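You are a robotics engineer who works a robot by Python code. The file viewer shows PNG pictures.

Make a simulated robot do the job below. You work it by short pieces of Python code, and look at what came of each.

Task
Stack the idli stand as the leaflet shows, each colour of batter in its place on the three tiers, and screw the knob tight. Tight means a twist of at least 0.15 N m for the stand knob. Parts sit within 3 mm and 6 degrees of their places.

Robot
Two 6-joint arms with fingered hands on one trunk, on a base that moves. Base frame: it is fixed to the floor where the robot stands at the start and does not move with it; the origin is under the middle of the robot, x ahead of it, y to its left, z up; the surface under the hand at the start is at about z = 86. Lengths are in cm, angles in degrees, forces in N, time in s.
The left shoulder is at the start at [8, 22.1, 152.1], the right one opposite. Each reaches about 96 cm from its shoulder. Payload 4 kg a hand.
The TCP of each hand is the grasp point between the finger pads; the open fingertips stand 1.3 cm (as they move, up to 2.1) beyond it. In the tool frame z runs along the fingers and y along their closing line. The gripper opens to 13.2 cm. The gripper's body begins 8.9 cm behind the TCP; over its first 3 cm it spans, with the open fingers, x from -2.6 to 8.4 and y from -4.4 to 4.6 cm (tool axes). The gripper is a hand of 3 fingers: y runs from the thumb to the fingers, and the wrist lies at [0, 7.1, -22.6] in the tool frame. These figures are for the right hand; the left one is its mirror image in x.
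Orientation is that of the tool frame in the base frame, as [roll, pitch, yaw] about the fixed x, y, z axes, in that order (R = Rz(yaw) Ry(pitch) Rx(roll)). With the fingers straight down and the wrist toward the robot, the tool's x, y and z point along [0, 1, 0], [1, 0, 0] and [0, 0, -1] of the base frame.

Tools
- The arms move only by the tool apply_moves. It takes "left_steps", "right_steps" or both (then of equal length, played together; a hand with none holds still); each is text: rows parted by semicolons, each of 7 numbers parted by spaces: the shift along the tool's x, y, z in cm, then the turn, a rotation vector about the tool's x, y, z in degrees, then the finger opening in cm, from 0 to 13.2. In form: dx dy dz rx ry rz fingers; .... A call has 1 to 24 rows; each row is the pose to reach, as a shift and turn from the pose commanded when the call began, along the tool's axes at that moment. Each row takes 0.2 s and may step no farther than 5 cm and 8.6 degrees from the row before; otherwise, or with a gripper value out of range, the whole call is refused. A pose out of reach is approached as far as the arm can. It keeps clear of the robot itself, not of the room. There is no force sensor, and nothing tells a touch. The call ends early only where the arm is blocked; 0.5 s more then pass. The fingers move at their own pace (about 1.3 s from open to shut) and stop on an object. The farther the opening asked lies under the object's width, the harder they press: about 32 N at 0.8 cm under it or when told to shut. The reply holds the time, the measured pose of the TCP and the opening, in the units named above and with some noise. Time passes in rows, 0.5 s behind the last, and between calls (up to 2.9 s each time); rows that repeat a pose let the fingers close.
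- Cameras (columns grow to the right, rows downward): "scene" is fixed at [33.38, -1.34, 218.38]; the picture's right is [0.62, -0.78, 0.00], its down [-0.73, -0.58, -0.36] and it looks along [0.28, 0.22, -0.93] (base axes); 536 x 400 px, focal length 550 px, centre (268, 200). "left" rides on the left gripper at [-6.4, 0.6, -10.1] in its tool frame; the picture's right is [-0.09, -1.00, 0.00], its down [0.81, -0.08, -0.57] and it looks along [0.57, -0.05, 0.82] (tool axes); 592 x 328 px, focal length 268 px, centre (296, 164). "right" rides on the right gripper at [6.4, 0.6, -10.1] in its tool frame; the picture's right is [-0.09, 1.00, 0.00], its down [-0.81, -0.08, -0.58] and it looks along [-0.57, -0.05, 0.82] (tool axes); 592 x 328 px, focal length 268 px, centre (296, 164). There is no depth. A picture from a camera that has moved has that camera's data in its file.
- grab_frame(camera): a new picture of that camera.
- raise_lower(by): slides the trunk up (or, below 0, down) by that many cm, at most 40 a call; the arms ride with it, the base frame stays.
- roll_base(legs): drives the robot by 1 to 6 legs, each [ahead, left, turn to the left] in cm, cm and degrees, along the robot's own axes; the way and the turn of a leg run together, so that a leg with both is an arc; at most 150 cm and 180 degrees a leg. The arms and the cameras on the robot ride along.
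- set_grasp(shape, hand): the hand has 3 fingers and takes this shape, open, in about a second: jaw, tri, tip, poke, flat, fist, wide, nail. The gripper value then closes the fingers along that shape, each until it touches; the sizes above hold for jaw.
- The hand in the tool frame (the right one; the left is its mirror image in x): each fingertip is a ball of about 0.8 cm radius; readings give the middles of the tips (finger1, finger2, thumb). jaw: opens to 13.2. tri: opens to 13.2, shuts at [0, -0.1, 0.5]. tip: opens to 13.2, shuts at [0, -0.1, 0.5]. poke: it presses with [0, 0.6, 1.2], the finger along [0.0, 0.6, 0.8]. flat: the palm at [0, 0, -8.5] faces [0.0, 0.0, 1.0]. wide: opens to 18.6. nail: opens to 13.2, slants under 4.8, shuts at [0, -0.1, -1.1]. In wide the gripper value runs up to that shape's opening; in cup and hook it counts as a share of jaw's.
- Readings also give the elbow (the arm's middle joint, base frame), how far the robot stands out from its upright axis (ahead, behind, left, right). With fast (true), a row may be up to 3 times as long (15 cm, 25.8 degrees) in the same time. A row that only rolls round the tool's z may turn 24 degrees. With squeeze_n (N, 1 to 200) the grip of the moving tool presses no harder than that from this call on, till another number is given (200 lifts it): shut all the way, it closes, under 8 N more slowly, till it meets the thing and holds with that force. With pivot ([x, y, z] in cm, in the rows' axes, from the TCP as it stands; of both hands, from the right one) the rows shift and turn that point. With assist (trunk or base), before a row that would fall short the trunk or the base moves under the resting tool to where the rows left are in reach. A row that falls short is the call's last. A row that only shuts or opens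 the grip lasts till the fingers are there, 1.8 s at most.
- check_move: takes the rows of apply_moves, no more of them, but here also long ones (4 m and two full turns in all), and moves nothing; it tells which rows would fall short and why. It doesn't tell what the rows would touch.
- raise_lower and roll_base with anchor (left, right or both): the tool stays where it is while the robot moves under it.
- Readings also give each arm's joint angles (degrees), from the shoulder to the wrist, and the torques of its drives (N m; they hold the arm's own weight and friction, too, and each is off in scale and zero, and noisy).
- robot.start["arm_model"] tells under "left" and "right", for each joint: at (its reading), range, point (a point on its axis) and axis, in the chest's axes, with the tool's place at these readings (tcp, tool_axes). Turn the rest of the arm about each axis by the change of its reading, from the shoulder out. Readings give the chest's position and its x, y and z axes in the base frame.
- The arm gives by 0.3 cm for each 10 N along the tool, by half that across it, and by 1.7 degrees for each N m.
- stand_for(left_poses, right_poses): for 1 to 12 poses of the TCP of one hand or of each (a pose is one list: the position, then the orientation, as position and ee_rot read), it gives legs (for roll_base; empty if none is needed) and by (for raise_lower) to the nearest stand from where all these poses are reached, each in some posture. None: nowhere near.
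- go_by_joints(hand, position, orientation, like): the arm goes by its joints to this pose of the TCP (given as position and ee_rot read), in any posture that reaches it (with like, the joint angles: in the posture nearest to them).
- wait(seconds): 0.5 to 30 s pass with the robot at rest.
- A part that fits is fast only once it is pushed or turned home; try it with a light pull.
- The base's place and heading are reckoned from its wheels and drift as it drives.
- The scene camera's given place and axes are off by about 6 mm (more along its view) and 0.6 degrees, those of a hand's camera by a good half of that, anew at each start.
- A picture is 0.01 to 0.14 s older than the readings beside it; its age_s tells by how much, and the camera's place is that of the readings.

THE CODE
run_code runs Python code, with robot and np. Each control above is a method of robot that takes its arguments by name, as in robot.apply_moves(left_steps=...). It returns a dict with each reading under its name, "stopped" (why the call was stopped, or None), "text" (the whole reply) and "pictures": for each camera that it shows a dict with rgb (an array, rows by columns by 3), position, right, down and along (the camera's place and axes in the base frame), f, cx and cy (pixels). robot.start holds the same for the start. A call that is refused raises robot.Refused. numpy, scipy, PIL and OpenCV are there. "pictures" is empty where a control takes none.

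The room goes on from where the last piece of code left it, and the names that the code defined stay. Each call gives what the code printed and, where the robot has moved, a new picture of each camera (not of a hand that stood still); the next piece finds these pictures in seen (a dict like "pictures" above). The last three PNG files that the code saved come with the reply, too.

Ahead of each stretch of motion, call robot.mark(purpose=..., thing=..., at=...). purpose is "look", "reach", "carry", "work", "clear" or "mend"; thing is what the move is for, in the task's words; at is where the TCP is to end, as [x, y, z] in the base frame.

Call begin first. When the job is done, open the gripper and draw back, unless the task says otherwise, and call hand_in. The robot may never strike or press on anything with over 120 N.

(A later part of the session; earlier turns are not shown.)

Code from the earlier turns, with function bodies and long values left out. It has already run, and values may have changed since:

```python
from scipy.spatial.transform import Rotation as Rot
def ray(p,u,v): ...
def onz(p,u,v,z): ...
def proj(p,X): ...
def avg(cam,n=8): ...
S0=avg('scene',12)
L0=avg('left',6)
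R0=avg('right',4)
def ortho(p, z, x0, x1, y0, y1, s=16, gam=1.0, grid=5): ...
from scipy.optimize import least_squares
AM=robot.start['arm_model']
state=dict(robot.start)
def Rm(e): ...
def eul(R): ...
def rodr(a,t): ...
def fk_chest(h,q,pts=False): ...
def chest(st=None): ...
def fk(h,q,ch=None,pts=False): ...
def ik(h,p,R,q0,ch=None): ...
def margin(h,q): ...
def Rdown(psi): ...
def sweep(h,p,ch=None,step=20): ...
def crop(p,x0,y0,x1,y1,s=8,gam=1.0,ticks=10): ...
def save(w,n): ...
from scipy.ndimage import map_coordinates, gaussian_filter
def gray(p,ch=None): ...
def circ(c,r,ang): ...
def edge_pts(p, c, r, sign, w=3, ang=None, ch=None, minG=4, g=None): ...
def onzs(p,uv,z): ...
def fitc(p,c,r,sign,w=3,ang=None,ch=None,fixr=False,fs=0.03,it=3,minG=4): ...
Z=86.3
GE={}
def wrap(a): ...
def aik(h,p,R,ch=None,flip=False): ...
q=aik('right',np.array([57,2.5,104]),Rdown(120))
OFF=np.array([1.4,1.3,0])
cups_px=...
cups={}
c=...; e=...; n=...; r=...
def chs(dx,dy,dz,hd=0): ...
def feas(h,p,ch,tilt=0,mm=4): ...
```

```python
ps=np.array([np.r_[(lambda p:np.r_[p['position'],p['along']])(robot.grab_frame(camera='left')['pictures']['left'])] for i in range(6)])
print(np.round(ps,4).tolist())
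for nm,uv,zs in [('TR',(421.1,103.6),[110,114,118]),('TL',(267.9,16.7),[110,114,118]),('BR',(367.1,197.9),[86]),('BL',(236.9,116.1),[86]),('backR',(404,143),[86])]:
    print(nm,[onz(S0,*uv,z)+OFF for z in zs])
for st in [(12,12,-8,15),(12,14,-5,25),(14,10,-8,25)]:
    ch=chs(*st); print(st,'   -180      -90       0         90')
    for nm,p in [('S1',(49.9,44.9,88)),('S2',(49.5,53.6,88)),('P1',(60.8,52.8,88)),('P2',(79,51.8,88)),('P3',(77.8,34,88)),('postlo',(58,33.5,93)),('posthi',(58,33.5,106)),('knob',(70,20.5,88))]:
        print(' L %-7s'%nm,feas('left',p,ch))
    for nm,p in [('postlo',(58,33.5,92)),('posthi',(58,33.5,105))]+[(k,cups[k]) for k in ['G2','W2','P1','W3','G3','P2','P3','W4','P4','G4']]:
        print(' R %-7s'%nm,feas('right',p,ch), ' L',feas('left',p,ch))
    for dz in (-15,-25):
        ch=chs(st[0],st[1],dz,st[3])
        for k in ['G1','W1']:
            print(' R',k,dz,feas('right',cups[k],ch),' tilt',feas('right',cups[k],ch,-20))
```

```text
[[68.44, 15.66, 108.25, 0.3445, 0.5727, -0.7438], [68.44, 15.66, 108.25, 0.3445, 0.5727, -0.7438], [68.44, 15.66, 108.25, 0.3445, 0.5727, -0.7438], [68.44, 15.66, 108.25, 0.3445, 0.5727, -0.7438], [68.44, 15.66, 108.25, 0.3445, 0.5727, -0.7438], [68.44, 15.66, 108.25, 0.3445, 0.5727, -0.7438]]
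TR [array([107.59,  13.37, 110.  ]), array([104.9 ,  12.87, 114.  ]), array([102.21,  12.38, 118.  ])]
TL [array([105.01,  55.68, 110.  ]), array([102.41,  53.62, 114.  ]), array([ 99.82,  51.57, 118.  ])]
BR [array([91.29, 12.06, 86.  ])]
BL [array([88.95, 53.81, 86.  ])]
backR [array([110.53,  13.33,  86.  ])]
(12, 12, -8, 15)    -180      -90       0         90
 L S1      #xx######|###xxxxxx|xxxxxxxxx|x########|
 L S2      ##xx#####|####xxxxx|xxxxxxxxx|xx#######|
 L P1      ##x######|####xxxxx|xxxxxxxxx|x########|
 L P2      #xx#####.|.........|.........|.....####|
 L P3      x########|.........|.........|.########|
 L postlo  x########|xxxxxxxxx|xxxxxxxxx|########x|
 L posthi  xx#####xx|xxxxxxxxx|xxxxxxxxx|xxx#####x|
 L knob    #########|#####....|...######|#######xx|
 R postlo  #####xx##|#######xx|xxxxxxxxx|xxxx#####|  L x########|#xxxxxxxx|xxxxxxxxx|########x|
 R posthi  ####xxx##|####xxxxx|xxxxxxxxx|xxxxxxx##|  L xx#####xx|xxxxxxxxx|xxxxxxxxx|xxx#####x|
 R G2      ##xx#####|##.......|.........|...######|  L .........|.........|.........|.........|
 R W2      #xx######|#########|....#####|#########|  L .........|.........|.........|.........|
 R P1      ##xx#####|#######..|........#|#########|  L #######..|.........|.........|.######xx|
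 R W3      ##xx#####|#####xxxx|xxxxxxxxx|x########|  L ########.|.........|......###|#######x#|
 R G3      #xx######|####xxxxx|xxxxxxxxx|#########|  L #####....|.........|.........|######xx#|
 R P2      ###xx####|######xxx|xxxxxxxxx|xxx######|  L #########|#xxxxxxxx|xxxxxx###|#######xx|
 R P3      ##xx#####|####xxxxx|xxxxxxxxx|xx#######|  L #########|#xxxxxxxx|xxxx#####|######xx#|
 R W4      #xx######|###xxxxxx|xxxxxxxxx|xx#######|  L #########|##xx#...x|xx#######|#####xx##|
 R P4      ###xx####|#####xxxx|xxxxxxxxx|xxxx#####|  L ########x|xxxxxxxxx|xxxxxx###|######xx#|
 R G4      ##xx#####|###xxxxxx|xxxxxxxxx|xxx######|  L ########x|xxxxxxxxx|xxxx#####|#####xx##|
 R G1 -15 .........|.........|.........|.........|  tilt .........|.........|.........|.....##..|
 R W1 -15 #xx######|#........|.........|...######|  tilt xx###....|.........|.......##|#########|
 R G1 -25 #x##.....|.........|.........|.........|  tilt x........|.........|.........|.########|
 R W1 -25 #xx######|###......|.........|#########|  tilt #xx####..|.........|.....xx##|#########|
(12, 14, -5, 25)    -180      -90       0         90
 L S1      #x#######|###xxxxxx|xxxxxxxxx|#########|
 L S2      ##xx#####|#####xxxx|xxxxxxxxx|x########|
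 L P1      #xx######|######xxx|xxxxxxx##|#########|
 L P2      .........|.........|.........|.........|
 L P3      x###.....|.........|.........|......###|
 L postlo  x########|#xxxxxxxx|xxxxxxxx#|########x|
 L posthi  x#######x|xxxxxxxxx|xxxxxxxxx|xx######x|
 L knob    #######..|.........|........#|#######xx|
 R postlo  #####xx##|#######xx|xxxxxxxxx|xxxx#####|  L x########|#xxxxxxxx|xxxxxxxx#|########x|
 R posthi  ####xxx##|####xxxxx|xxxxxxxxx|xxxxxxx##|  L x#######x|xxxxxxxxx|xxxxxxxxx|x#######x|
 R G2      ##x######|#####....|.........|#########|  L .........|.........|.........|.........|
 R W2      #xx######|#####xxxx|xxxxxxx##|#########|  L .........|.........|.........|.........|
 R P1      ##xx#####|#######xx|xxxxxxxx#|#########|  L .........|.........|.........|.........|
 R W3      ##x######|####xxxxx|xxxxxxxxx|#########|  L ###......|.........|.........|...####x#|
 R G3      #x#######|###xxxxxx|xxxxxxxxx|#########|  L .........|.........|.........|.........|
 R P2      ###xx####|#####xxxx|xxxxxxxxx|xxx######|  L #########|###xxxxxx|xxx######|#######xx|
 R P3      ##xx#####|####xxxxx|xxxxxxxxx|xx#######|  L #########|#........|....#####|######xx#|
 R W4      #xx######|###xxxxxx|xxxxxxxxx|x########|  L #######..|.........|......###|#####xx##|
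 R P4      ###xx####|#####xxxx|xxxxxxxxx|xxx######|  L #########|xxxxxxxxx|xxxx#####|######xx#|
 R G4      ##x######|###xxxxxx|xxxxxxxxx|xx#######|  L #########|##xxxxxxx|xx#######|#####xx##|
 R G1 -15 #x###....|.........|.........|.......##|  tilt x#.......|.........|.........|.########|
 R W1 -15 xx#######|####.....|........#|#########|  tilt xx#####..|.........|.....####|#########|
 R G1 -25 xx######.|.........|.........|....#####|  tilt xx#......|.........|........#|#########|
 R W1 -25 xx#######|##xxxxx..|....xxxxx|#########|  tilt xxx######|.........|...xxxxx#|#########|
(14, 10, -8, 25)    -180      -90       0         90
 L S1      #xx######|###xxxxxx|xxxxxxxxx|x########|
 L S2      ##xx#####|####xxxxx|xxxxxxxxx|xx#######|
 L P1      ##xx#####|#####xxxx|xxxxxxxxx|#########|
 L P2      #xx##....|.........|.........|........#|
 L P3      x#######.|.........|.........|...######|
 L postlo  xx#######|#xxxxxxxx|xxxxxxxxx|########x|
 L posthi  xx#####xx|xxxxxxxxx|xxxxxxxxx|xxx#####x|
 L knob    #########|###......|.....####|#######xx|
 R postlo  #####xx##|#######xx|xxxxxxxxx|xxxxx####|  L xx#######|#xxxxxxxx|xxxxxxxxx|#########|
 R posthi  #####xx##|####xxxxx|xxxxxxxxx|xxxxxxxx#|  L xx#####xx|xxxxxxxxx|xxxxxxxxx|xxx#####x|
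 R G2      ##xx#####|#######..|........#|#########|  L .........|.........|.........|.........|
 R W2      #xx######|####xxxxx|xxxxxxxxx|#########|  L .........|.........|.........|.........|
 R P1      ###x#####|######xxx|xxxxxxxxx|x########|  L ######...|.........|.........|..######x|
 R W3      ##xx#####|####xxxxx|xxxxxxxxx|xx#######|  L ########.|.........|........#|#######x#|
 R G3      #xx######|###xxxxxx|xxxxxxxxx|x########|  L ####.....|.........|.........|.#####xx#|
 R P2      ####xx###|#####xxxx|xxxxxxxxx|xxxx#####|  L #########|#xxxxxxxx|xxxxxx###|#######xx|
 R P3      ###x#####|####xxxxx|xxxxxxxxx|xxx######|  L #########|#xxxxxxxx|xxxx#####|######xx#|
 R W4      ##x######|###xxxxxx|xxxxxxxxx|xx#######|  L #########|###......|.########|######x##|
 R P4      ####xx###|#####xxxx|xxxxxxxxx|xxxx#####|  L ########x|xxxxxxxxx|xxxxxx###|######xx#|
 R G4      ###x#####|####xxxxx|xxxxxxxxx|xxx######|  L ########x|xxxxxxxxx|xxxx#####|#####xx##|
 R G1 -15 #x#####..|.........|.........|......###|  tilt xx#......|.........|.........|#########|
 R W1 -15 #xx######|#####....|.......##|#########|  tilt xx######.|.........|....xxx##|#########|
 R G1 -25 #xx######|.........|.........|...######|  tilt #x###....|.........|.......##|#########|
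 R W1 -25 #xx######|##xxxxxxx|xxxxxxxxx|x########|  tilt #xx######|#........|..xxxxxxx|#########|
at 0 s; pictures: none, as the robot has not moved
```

```python
from scipy.spatial.transform import Slerp
from scipy.interpolate import PchipInterpolator
CMD={h:[np.array(state[h+'_position']),Rm(state[h+'_ee_rot'])] for h in ['left','right']}
GRIP={'left':13.2,'right':13.2}
PICS=[]; LOG=[]
def meas(h,st=None):
    st=st or state; return np.array(st[h+'_position']),Rm(st[h+'_ee_rot'])
def psi_of(R): return np.degrees(np.arctan2(R[1,1],R[0,1]))
def upd(r,tag=''):
    for k,v in r.items():
        if k not in('pictures',): state[k]=v
    LOG.append((tag,{k:v for k,v in r.items() if k!='pictures'}))
def shot(h,tag,n=3):
    p=avg(h,n); p['hand']=h; p['tag']=tag; p['tcp']=meas(h); p['cmd']=[CMD[h][0].copy(),CMD[h][1].copy()]; p['tips']=np.array(state[h+'_fingertips']); p['epoch']=EPOCH; p['q']=np.array(state[h+'_joint angles'])
    PICS.append(p); return p
EPOCH=0
def rows_txt(h,path):
    p0,R0=CMD[h]; out=[]
    for p,R,g in path:
        d=R0.T@(p-p0); rv=np.degrees(Rot.from_matrix(R0.T@R).as_rotvec())
        out.append(' '.join('%.3f'%x for x in [*d,*rv,min(13.2,max(0,g))]))
    return '; '.join(out)
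def report(h):
    p,R=meas(h); pc,Rc=CMD[h]
    print(h,'at',p,'psi %.1f'%psi_of(R),'| meas-cmd',p-pc,np.degrees(Rot.from_matrix(R@Rc.T).as_rotvec()),'| grip',state[h+'_grip_width'],'tips',state[h+'_fingertips'],'q',state[h+'_joint angles'],'tq',state[h+'_joint torques'])
def verify(h,path,ch=None,show=True):
    pp,RR=CMD[h]; ms=[];mx=0;ma=0;qs=[]
    for p,R,g in path:
        mx=max(mx,np.linalg.norm(p-pp)); ma=max(ma,np.degrees(Rot.from_matrix(RR.T@R).magnitude())); pp,RR=p,R
        q=aik(h,p+[-0.37,-0.1,0.3],R,ch); qs.append(q); ms.append(-99 if q is None else margin(h,q))
    jump=max([np.abs(a-b).max() for a,b in zip(qs,qs[1:]) if a is not None and b is not None] or [0])
    if show: print(h,'rows',len(path),'maxstep %.2f cm %.1f deg'%(mx,ma),'min margin %.1f at %d'%(min(ms),int(np.argmin(ms))),'jump %.0f'%jump,'qend',None if qs[-1] is None else np.round(qs[-1]))
    return min(ms),jump
def pad(path,n): return path+[path[-1]]*(n-len(path))
def steps_kw(left=None,right=None):
    n=max(len(left or []),len(right or [])); kw={}
    if left: kw['left_steps']=rows_txt('left',pad(left,n))
    if right: kw['right_steps']=rows_txt('right',pad(right,n))
    return kw
def check(left=None,right=None):
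    for h,pa in (('left',left),('right',right)):
        if pa: verify(h,pa)
    r=robot.check_move(**steps_kw(left,right)); print(r['text']); return r
def move(left=None,right=None,tag='',**kw):
    r=robot.apply_moves(**steps_kw(left,right),**kw); upd(r,tag)
    for h,pa in (('left',left),('right',right)):
        if pa:
            CMD[h]=[pa[-1][0].copy(),pa[-1][1].copy()]; GRIP[h]=pa[-1][2]; report(h)
    print('t',r['t'],'chest',r['chest position'],'stopped',r['stopped'])
    extra=[l for l in r['text'].split('\n') if ':' not in l or l.split(':')[0] not in r]
    if extra: print(extra)
    return r
def ease(n,a=0.22):
    t=np.linspace(0,1,401); v=np.minimum(1,np.minimum(t,1-t)/a+0.12); s=np.cumsum(v); s=(s-s[0])/(s[-1]-s[0])
    return np.interp(np.arange(1,n+1)/n,t,s)
def jpath(h,p1,R1,n,g1=None,lift=0):
    p0,R0=CMD[h]; q0=np.array(state[h+'_joint angles']); q1=aik(h,p1,R1); g0=GRIP[h]; g1=g0 if g1 is None else g1
    a,A=fk(h,q0); dR=Rot.from_matrix(R0@A.T).as_rotvec(); out=[]
    T=np.linspace(0,1,201); D=[]
    for s in T:
        p,R=fk(h,q0+(q1-q0)*s); U,_,Vt=np.linalg.svd(R); R=U@Vt
        D.append((p+(p0-a)*(1-s)+[0,0,lift*np.sin(np.pi*s**0.6)],Rot.from_rotvec(dR*(1-s)).as_matrix()@R))
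    L=np.r_[0,np.cumsum([max(np.linalg.norm(b[0]-a_[0])/5,np.degrees(Rot.from_matrix(a_[1].T@b[1]).magnitude())/8.6) for a_,b in zip(D,D[1:])])]
    for s in ease(n,0.15):
        k=int(round(np.interp(s*L[-1],L,np.arange(201)))); out.append((D[k][0],D[k][1],g0+(g1-g0)*s))
    out[-1]=(np.array(p1,float),R1,g1)
    return out
ST=(13,13,18)
def to_old(p,psi): 
    v=Rm([0,0,-ST[2]])@(np.array(p,float)-[ST[0],ST[1],0]); return v,Rdown(psi-ST[2])
for dz in (0,-5,-10):
    ch=chs(ST[0],ST[1],dz,ST[2]); print(dz,'        -180      -90       0         90')
    for nm,p in [('view',(50,42,108)),('S1',(49.9,44.9,88)),('S1up',(49.9,44.9,105)),('S2',(49.5,53.6,88)),('P1',(60.8,52.8,88)),('P2',(79,51.8,88)),('P3',(77.8,34,88)),('postlo',(58,33.5,93)),('posthi',(58,33.5,106))]:
        print(' L %-7s'%nm,feas('left',p,ch))
    print(' R park   ',feas('right',(72,-3,104),ch))
pl=jpath('left',*to_old((50,42,108),-115),22); pr=jpath('right',*to_old((72,-4,104),-95),22)
for a,b in zip(pl,pr): print(a[0],eul(a[1]),'|',b[0],eul(b[1]))
check(pl,pr)
```

```text
0         -180      -90       0         90
 L view    xxx######|xxxxxxxxx|xxxxxxxxx|xxx######|
 L S1      #xx######|####xxxxx|xxxxxxxx#|#########|
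 L S1up    #xx######|#xxxxxxxx|xxxxxxxxx|xxx######|
 L S2      ##xx#####|######xxx|xxxxxxxxx|#########|
 L P1      ##x######|########x|xxxxx####|#########|
 L P2      .........|.........|.........|.........|
 L P3      x###.....|.........|.........|.....####|
 L postlo  x########|##xxxxxxx|xxxxxxx##|########x|
 L posthi  x#######x|xxxxxxxxx|xxxxxxxxx|x#######x|
 R park    xx#######|xxxxxxxxx|xxxxxxxxx|x########|
-5         -180      -90       0         90
 L view    xxx####xx|xxxxxxxxx|xxxxxxxxx|xxxx#####|
 L S1      #xx######|###xxxxxx|xxxxxxxxx|#########|
 L S1up    #xx######|xxxxxxxxx|xxxxxxxxx|xxxx#####|
 L S2      ##xx#####|#####xxxx|xxxxxxxxx|xx#######|
 L P1      ##x######|#####xxxx|xxxxxxxxx|#########|
 L P2      #xx###...|.........|.........|......###|
 L P3      x######..|.........|.........|..#######|
 L postlo  x########|#xxxxxxxx|xxxxxxxx#|########x|
 L posthi  x######xx|xxxxxxxxx|xxxxxxxxx|xx######x|
 R park    xx######x|xxxxxxxxx|xxxxxxxxx|xx#######|
-10         -180      -90       0         90
 L view    xxx##xxxx|xxxxxxxxx|xxxxxxxxx|xxxxxx###|
 L S1      #xx######|##xxxxxxx|xxxxxxxxx|xx#######|
 L S1up    xxx####xx|xxxxxxxxx|xxxxxxxxx|xxxxxx###|
 L S2      ##xx#####|####xxxxx|xxxxxxxxx|xxx######|
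 L P1      #xx######|####xxxxx|xxxxxxxxx|x########|
 L P2      #xx######|.........|.........|....#####|
 L P3      x########|#........|.........|########x|
 L postlo  x########|xxxxxxxxx|xxxxxxxxx|########x|
 L posthi  xx####xxx|xxxxxxxxx|xxxxxxxxx|xxx#####x|
 R park    xx#####xx|xxxxxxxxx|xxxxxxxxx|xxx#####x|
[72.84 21.68 99.12] [150.92  -0.19  87.84] | [63.1  -2.54 98.54] [179.73   0.2   88.26]
[72.67 21.01 99.24] [150.17  -0.57  84.26] | [63.56 -3.55 98.41] [178.97   0.5   85.36]
[72.23 19.8  99.46] [149.02  -1.45  77.83] | [64.26 -5.41 98.22] [177.68   0.92  80.1 ]
[71.65 18.64 99.71] [148.15  -2.53  71.43] | [64.86 -7.51 98.07] [176.35   1.22  74.23]
[70.83 17.4  99.99] [147.55  -3.93  64.36] | [65.27 -9.63 97.98] [175.17   1.36  68.34]
[ 69.85  16.25 100.28] [147.36  -5.45  57.32] | [ 65.5  -11.75  97.95] [174.14   1.36  62.44]
[ 68.7   15.19 100.58] [147.59  -7.03  50.31] | [ 65.54 -13.86  97.98] [173.28   1.25  56.55]
[ 67.42  14.25 100.88] [148.25  -8.58  43.3 ] | [ 65.43 -15.74  98.04] [172.66   1.06  51.26]
[ 66.    13.43 101.19] [149.34 -10.04  36.3 ] | [ 65.1  -17.98  98.18] [172.11   0.75  44.82]
[ 64.48  12.76 101.51] [150.83 -11.33  29.29] | [ 64.62 -19.95  98.37] [171.8    0.42  38.99]
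[ 62.86  12.24 101.84] [152.7  -12.39  22.27] | [ 63.98 -21.84  98.6 ] [171.69   0.06  33.2 ]
[ 61.17  11.88 102.19] [154.91 -13.14  15.27] | [ 63.2  -23.64  98.88] [171.76  -0.3   27.45]
[ 59.23  11.67 102.61] [157.66 -13.56   7.62] | [ 62.27 -25.35  99.21] [172.02  -0.63  21.74]
[ 57.43  11.65 103.03] [160.38 -13.51   0.74] | [ 61.11 -27.09  99.64] [172.51  -0.95  15.52]
[ 55.42  11.82 103.54] [163.53 -12.96  -6.67] | [ 59.93 -28.54 100.08] [173.14  -1.17   9.93]
[ 53.57  12.14 104.06] [166.45 -11.99 -13.23] | [ 58.52 -29.98 100.62] [174.01  -1.3    3.85]
[ 51.54  12.67 104.71] [169.63 -10.39 -20.18] | [ 57.14 -31.15 101.17] [174.96  -1.32  -1.6 ]
[ 49.52  13.38 105.45] [172.7   -8.26 -26.81] | [ 55.54 -32.27 101.84] [176.15  -1.2   -7.5 ]
[ 47.53  14.26 106.28] [175.59  -5.63 -33.08] | [ 53.87 -33.21 102.57] [177.47  -0.91 -13.3 ]
[ 45.74  15.2  107.14] [178.02  -2.82 -38.44] | [ 52.3  -33.91 103.3 ] [178.77  -0.5  -18.45]
[ 44.68  15.82 107.71] [179.36  -0.97 -41.51] | [ 51.34 -34.25 103.76] [179.58  -0.18 -21.5 ]
[ 44.15  16.15 108.  ] [180.   0. -43.] | [ 50.86 -34.4  104.  ] [180.   0. -23.]
left rows 22 maxstep 2.34 cm 7.5 deg min margin 10.5 at 0 jump 7 qend [ -20.   -2.    0.  126.  -37. -103. -129.]
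right rows 22 maxstep 2.27 cm 6.5 deg min margin -0.6 at 0 jump 5 qend [  25.   12.    0.  103.   43. -110.  105.]
every row is in reach
left fingertips at the last pose, as now bent (base frame): [[38.0, 11.6, 107.6], [39.7, 9.9, 107.6], [49.0, 21.6, 107.7]]
right fingertips at the last pose, as now bent (base frame): [[48.8, -41.8, 103.6], [46.6, -40.9, 103.6], [53.5, -27.6, 103.7]]
at 0 s; pictures: scene
```

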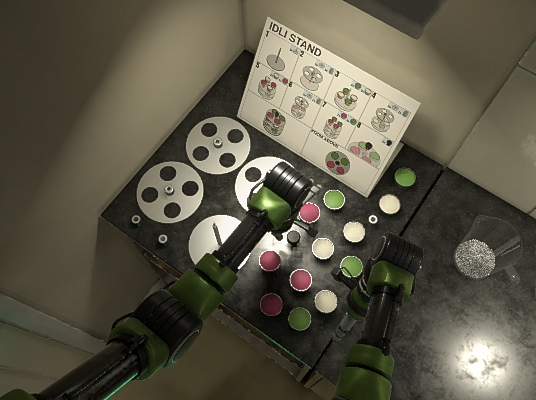

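```python
L0.update(hand='left',tag='start',tcp=meas('left',robot.start),cmd=[x.copy() for x in CMD['left']],epoch=0,tips=np.array(robot.start['left_fingertips'])); PICS.append(L0)
robot.mark(purpose='reach',thing='first spacer',at=[49.9,44.9,88.5])
r=move(pl,pr,'posture')
A1=shot('left','pre-roll'); AR1=shot('right','pre-roll'); S1pic=avg('scene',6)
save(crop(A1,0,0,592,328,2.5,0.8,50),'a.png')
save(crop(S1pic,90,100,430,350,4.5,0.9,20),'b.png')
```

```text
left at [ 44.09  16.12 107.97] psi -133.1 | meas-cmd [-0.06 -0.03 -0.03] [-0.21  0.06 -0.1 ] | grip 13.19 tips [[-1.11, 7.4, 0.5], [1.11, 7.42, 0.49], [-0.03, -7.47, 0.44]] q [-19.6, -2.1, 0.0, 126.4, -37.0, -102.7, -128.9] tq [0.92, 8.32, 0.11, 9.11, -0.27, 0.16, -0.02]
right at [ 50.71 -34.63 104.09] psi -112.8 | meas-cmd [-0.15 -0.23  0.09] [-0.12 -0.28  0.2 ] | grip 13.16 tips [[1.2, 7.45, 0.53], [-1.15, 7.4, 0.52], [0.05, -7.52, 0.37]] q [25.5, 11.4, 0.0, 102.9, 43.0, -109.7, 104.0] tq [1.09, 10.47, -0.43, 3.66, 0.31, 0.21, 0.28]
t 5.8 chest [0.33, -0.1, 152.15] stopped None
at 6 s; pictures: scene, right, left, a.png, b.png
```

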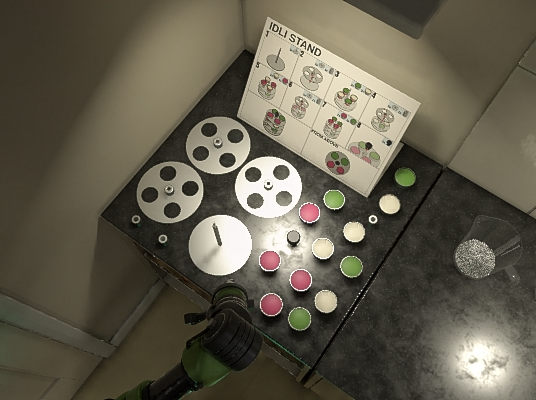

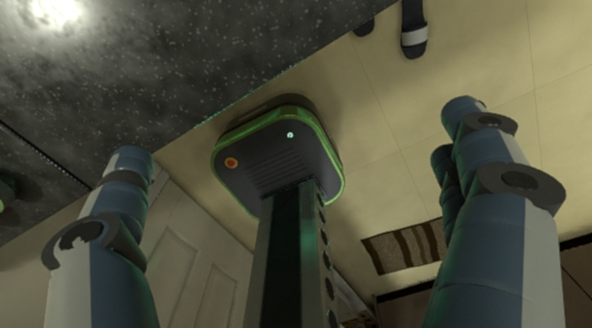

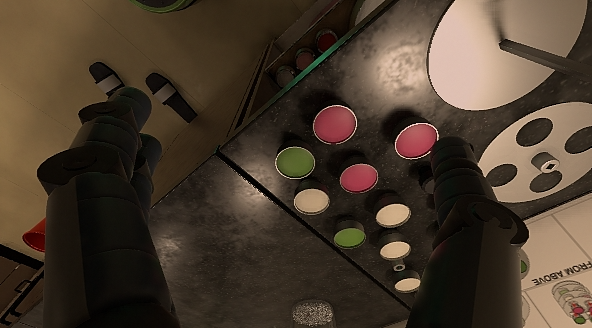

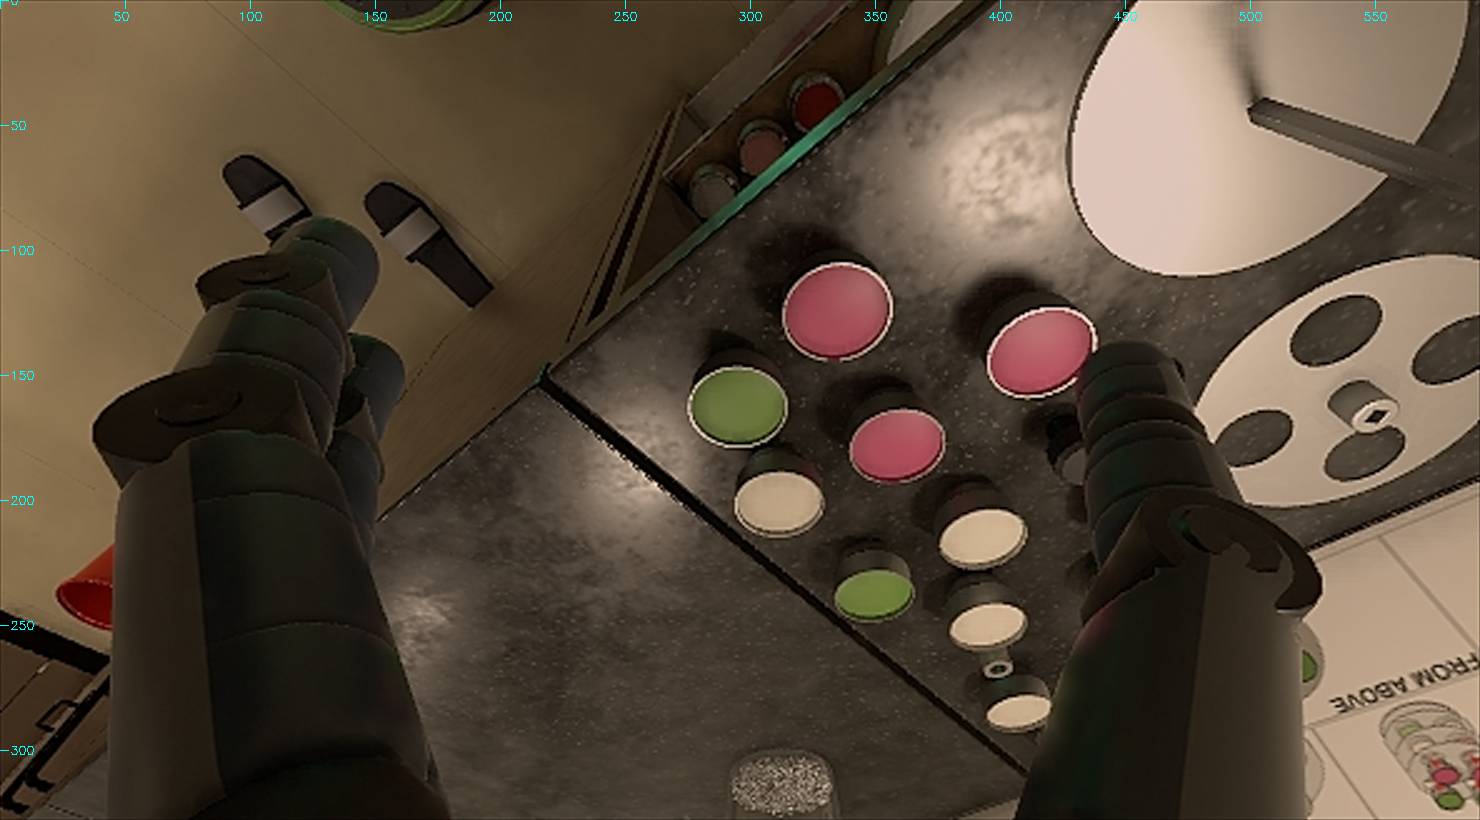

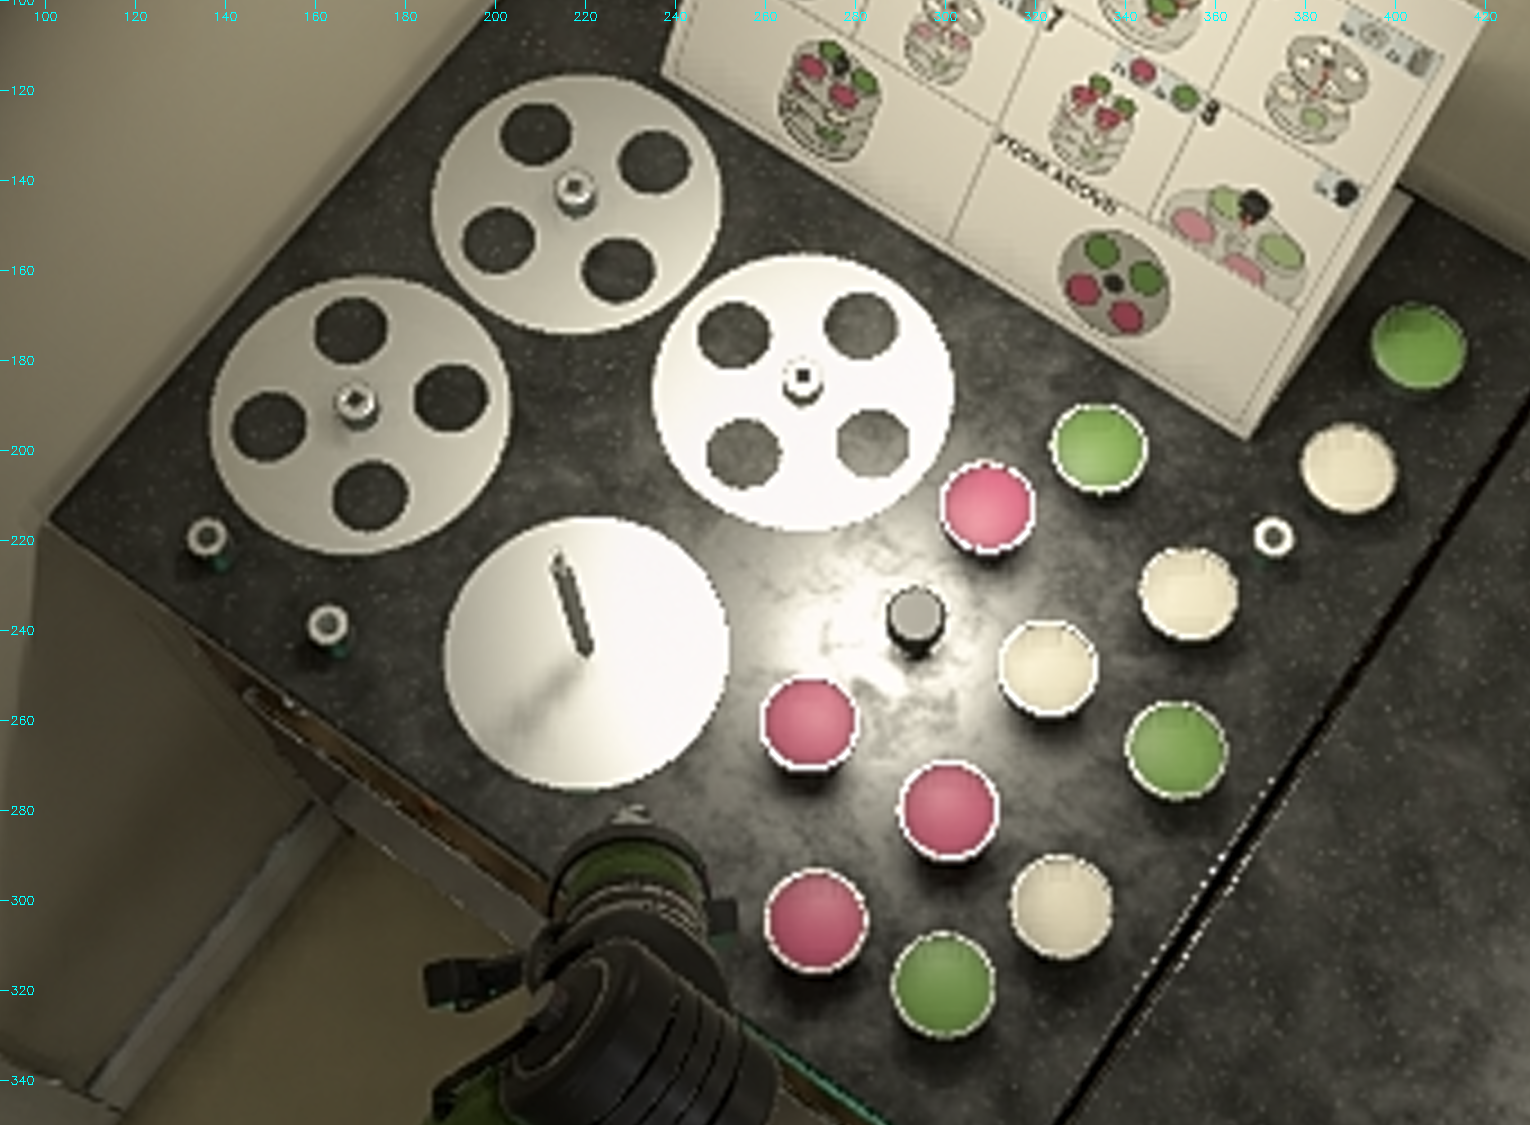

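```python
print(state['stands out'])
print('slippers',[onz(A1,u,v,1) for u,v in [(95,64),(152,74),(193,118),(145,80),(90,68)]])
print('cab foot',[onz(A1,u,v,0) for u,v in [(273,40),(170,150)]])
print('base front',[onz(A1,u,v,20) for u,v in [(133,1),(160,13),(190,3)]])
save(ortho(AR1,20,-40,60,-70,70,8,0.6,10),'a.png')
save(ortho(A1,0,0,70,-80,40,8,0.6,10),'b.png')
```

```text
[59.0, 29.0, 31.2, 47.2]
slippers [array([ 10.96, -66.54,   1.  ]), array([ 28.24, -50.92,   1.  ]), array([ 52.72, -53.12,   1.  ]), array([ 27.94, -55.58,   1.  ]), array([ 10.53, -69.82,   1.  ])]
cab foot [array([49.9 , -0.76,  0.  ]), array([ 57.49, -77.52,   0.  ])]
base front [array([ 12.64, -24.77,  20.  ]), array([ 19.84, -20.81,  20.  ]), array([ 23.92, -10.99,  20.  ])]
at 6 s; pictures: a.png, b.png
```

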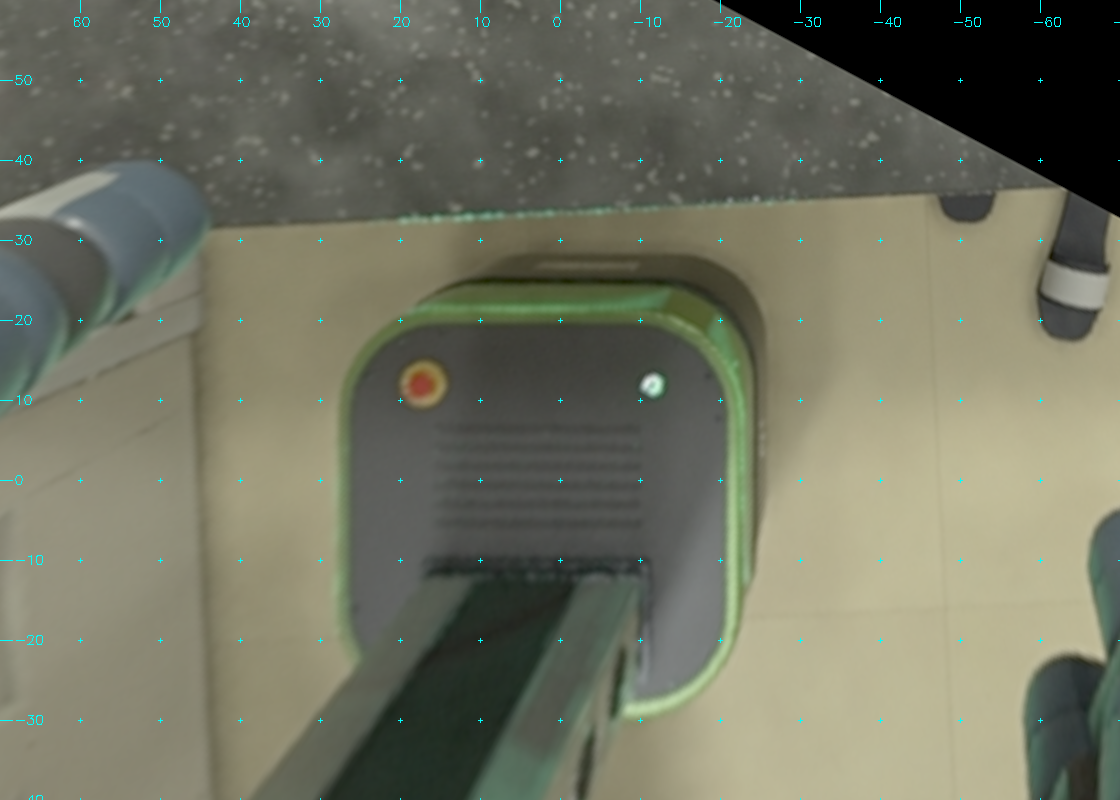

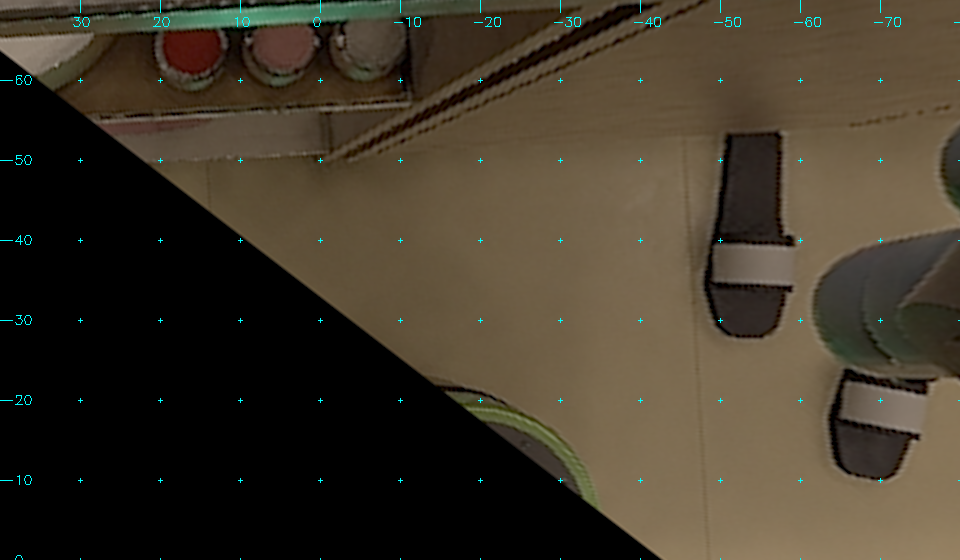

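```python
b=onz(S1pic,220.3,245.3,86.8)
for z in (101,102,103,104): print(z,onz(S1pic,214,222.8,z),b)
for st in [(15,12.5,0,16),(15,12.5,-5,16),(15,12.5,-17,16)]:
    ch=chs(*st); print(st,'\n           -180      -90       0         90')
    for nm,p in [('S1',(49.9,44.9,88)),('S1up',(49.9,44.9,105)),('S2',(49.5,53.6,88)),('P1',(60.8,52.8,88)),('P2',(79,51.8,88)),('P3',(77.8,34,88)),('postlo',(58,33.5,93)),('posthi',(58,33.5,105)),('knob',(70,20.5,88))]:
        print(' L %-7s'%nm,feas('left',p,ch))
    for nm,p in [('postlo',(58,33.5,92)),('posthi',(58,33.5,105)),('S3',(86.2,7.4,88))]+[(k,cups[k]) for k in ['G1','W1','G2','W3','P2','P4','G4']]:
        print(' R %-7s'%nm,feas('right',p,ch), ' L',feas('left',p,ch))
```

```text
101 [ 57.08  32.99 101.  ] [56.42 32.08 86.8 ]
102 [ 56.87  32.7  102.  ] [56.42 32.08 86.8 ]
103 [ 56.67  32.4  103.  ] [56.42 32.08 86.8 ]
104 [ 56.47  32.11 104.  ] [56.42 32.08 86.8 ]
(15, 12.5, 0, 16) 
           -180      -90       0         90
 L S1      #xx######|#####xxxx|xxxxxxxxx|#########|
 L S1up    #xx######|#xxxxxxxx|xxxxxxxxx|xxx######|
 L S2      ###x#####|######xxx|xxxxxxxxx|x########|
 L P1      ##x######|#######xx|xxxxxxx##|#########|
 L P2      #xx###...|.........|.........|.......##|
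 L P3      x######..|.........|.........|...######|
 L postlo  x########|##xxxxxxx|xxxxxxx##|########x|
 L posthi  x#######x|xxxxxxxxx|xxxxxxxxx|x#######x|
 L knob    #########|#........|.....####|#######xx|
 R postlo  #####xx##|#########|xxxxxxxxx|xxx######|  L x########|##xxxxxxx|xxxxxxx##|########x|
 R posthi  #####xx##|######xxx|xxxxxxxxx|xxxxxx###|  L x#######x|xxxxxxxxx|xxxxxxxxx|x#######x|
 R S3      #xx######|#........|.........|..#######|  L .........|.........|.........|.........|
 R G1      .........|.........|.........|.........|  L .........|.........|.........|.........|
 R W1      #x####...|.........|.........|.......##|  L .........|.........|.........|.........|
 R G2      ##xx#####|#........|.........|....#####|  L .........|.........|.........|.........|
 R W3      ##xx#####|#######xx|xxxxxxxx#|#########|  L ######...|.........|........#|#######x#|
 R P2      ####x####|########x|xxxxxxxxx|x########|  L #########|###xxxxxx|xxxx#####|#######x#|
 R P4      ####x####|#######xx|xxxxxxxxx|xx#######|  L #########|#xxxxxxxx|xxx######|######x##|
 R G4      ##xx#####|#####xxxx|xxxxxxxxx|x########|  L #########|#xxxxxxxx|xx#######|#####xx##|
(15, 12.5, -5, 16) 
           -180      -90       0         90
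 L S1      #xx######|###xxxxxx|xxxxxxxxx|x########|
 L S1up    #xx######|xxxxxxxxx|xxxxxxxxx|xxxx#####|
 L S2      ###x#####|#####xxxx|xxxxxxxxx|xx#######|
 L P1      ##x######|#####xxxx|xxxxxxxxx|#########|
 L P2      #xx######|.........|.........|....#####|
 L P3      x########|#........|.........|#########|
 L postlo  x########|#xxxxxxxx|xxxxxxxxx|########x|
 L posthi  x######xx|xxxxxxxxx|xxxxxxxxx|xx######x|
 L knob    #########|######...|.########|#######xx|
 R postlo  #####xx##|########x|xxxxxxxxx|xxxx#####|  L x########|#xxxxxxxx|xxxxxxxx#|########x|
 R posthi  #####xx##|#####xxxx|xxxxxxxxx|xxxxxxx##|  L x######xx|xxxxxxxxx|xxxxxxxxx|xx######x|
 R S3      #xx######|####.....|.........|#########|  L .........|.........|.........|.........|
 R G1      .........|.........|.........|.........|  L .........|.........|.........|.........|
 R W1      #x#######|.........|.........|....#####|  L .........|.........|.........|.........|
 R G2      ##xx#####|####.....|.........|..#######|  L .........|.........|.........|.........|
 R W3      ##xx#####|#####xxxx|xxxxxxxxx|x########|  L #########|.........|......###|######xx#|
 R P2      ####x####|######xxx|xxxxxxxxx|xxx######|  L #########|#xxxxxxxx|xxxxx####|#######xx|
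 R P4      ####x####|#####xxxx|xxxxxxxxx|xxx######|  L ########x|xxxxxxxxx|xxxxx####|######x##|
 R G4      ##xx#####|####xxxxx|xxxxxxxxx|xx#######|  L ########x|xxxxxxxxx|xxxx#####|#####xx##|
(15, 12.5, -17, 16) 
           -180      -90       0         90
 L S1      #xx######|#xxxxxxxx|xxxxxxxxx|xxx######|
 L S1up    xxxxxxxxx|xxxxxxxxx|xxxxxxxxx|xxxxxxxxx|
 L S2      ##xx#####|##xxxxxxx|xxxxxxxxx|xxxx#####|
 L P1      #xxx#####|##xxxxxxx|xxxxxxxxx|xxx######|
 L P2      #xx######|#####....|........#|#########|
 L P3      x########|###xxxx..|...xxxx##|########x|
 L postlo  x######xx|xxxxxxxxx|xxxxxxxxx|xx######x|
 L posthi  xxxxxxxxx|xxxxxxxxx|xxxxxxxxx|xxxxxxxxx|
 L knob    #########|xxxxxxxxx|xxxxxxx##|#######xx|
 R postlo  #####xx##|#####xxxx|xxxxxxxxx|xxxxxxx##|  L x######xx|xxxxxxxxx|xxxxxxxxx|xx######x|
 R posthi  x###xxxx#|##xxxxxxx|xxxxxxxxx|xxxxxxxxx|  L xxxxxxxxx|xxxxxxxxx|xxxxxxxxx|xxxxxxxxx|
 R S3      #xx######|###xxxxxx|xxxxxxxxx|#########|  L .........|.........|.........|.........|
 R G1      #x###....|.........|.........|.......##|  L .........|.........|.........|.........|
 R W1      #xx######|####.....|........#|#########|  L .........|.........|.........|.........|
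 R G2      ##xx#####|#####xxxx|xxxxxxxxx|x########|  L ######...|.........|.........|.######xx|
 R W3      ##xx#####|##xxxxxxx|xxxxxxxxx|xxx######|  L #########|xxxxxxxxx|xxxxxx###|######xx#|
 R P2      ###xxx###|####xxxxx|xxxxxxxxx|xxxxx####|  L #######xx|xxxxxxxxx|xxxxxxxx#|#######xx|
 R P4      ###xxx###|###xxxxxx|xxxxxxxxx|xxxxxx###|  L ######xxx|xxxxxxxxx|xxxxxxx##|#####xxx#|
 R G4      ##xx#####|##xxxxxxx|xxxxxxxxx|xxxxx####|  L #####xxxx|xxxxxxxxx|xxxxxx###|#####xx##|
at 6 s; pictures: none, as the robot has not moved
```

```python
def base_T(st):
    x,y,h=st['robot x, y, heading']; return np.array([x,y,0]),Rm([0,0,h])
before=dict(state)
r=robot.roll_base(legs=[[16.6,10.3,16]]); upd(r,'roll'); print(r['text'])
EPOCH=1
for h in CMD:
    p,R=meas(h); CMD[h]=[p,Rdown(psi_of(R))]
A2=shot('left','view1'); AR2=shot('right','view1')
save(crop(A2,0,0,592,328,2.5,0.7,50),'a.png')
```

```text
t: 8.2
left_position: [52.61, 39.76, 107.98]
left_ee_rot: [-180.0, 0.0, -27.6]
left_grip_width: 13.19
left_shape: jaw
left_fingertips: [[-1.11, 7.4, 0.5], [1.11, 7.42, 0.49], [-0.03, -7.47, 0.44]]
left_joint angles: [-19.7, -2.2, 0.0, 126.5, -37.3, -102.6, -128.8]
left_joint torques: [0.29, 9.43, 0.46, 8.59, -0.4, 0.3, 0.0]
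left_elbow: [18.62, 35.61, 114.59]
right_position: [72.74, -7.26, 104.07]
right_ee_rot: [180.0, -0.4, -7.3]
right_grip_width: 13.16
right_shape: jaw
right_fingertips: [[1.2, 7.45, 0.53], [-1.15, 7.4, 0.52], [0.05, -7.52, 0.37]]
right_joint angles: [25.5, 11.3, 0.0, 103.1, 43.0, -109.8, 104.0]
right_joint torques: [0.75, 11.35, -0.52, 3.43, 0.3, 0.29, 0.22]
right_elbow: [39.26, -8.63, 116.17]
trunk travel left (down, up): [-77.4, 6.6]
robot x, y, heading: [14.51, 12.76, 15.5]
stands out: [58.8, 29.0, 31.1, 47.2]
chest position: [14.96, 12.35, 152.12]
chest axes: [[0.9634, 0.2679, -0.0012], [-0.2679, 0.9634, 0.001], [0.0014, -0.0006, 1.0]]
at 8 s; pictures: scene, right, left, a.png
```

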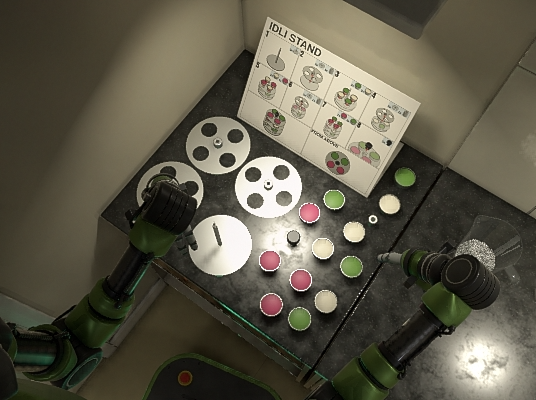

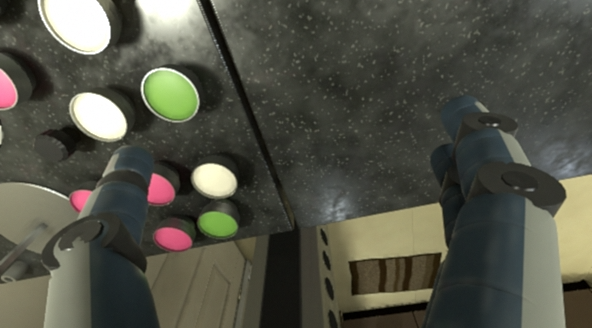

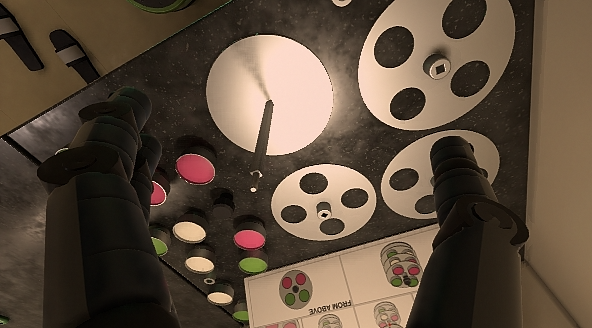

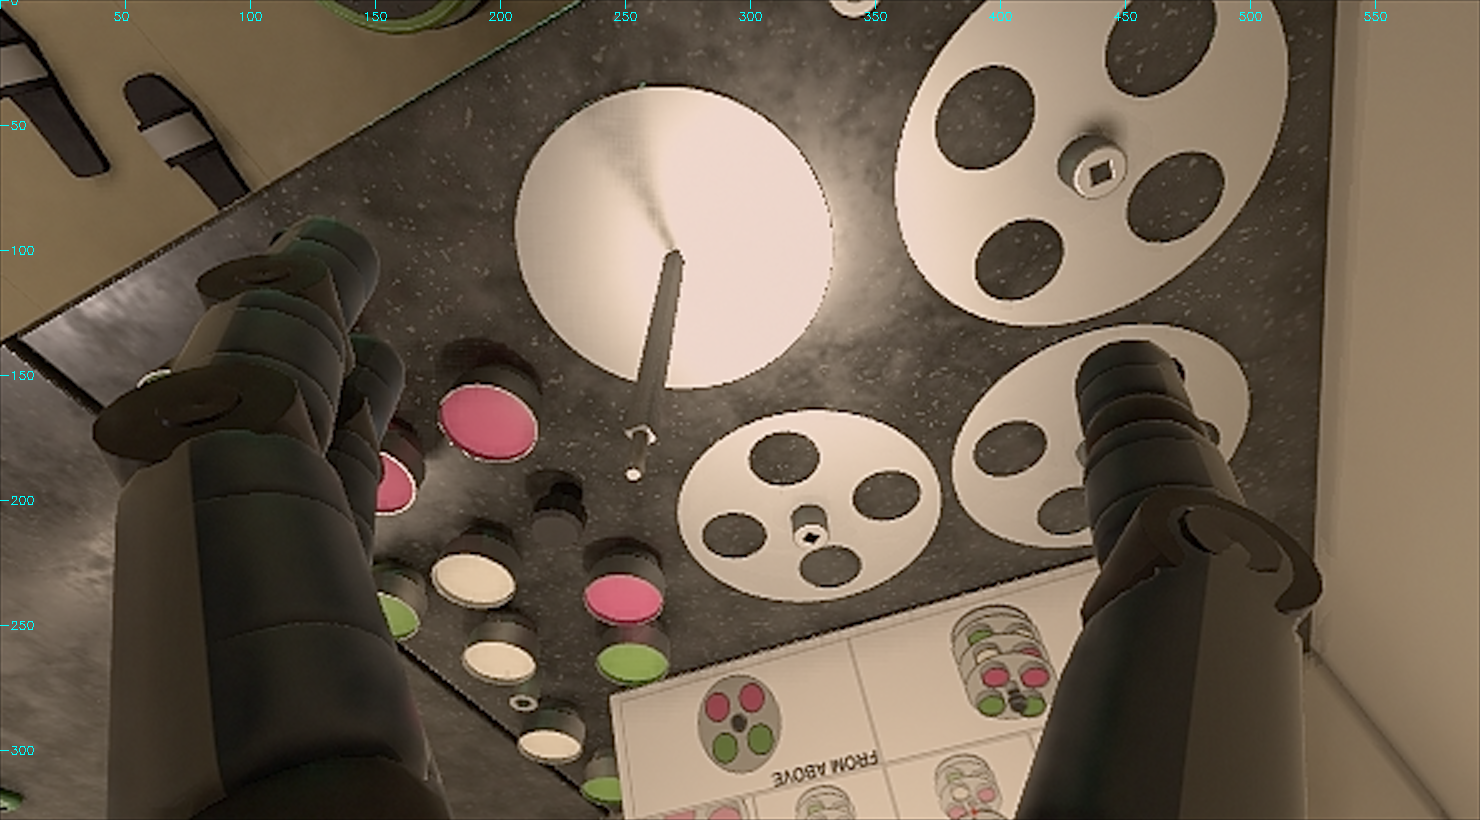

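```python
save(crop(A2,235,85,295,200,12,0.6),'a.png')
save(crop(A2,410,40,470,95,18,0.9,5),'b.png')
save(crop(A1,470,20,592,100,10,0.5),'c.png')
```

```text
at 8 s; pictures: a.png, b.png, c.png
```

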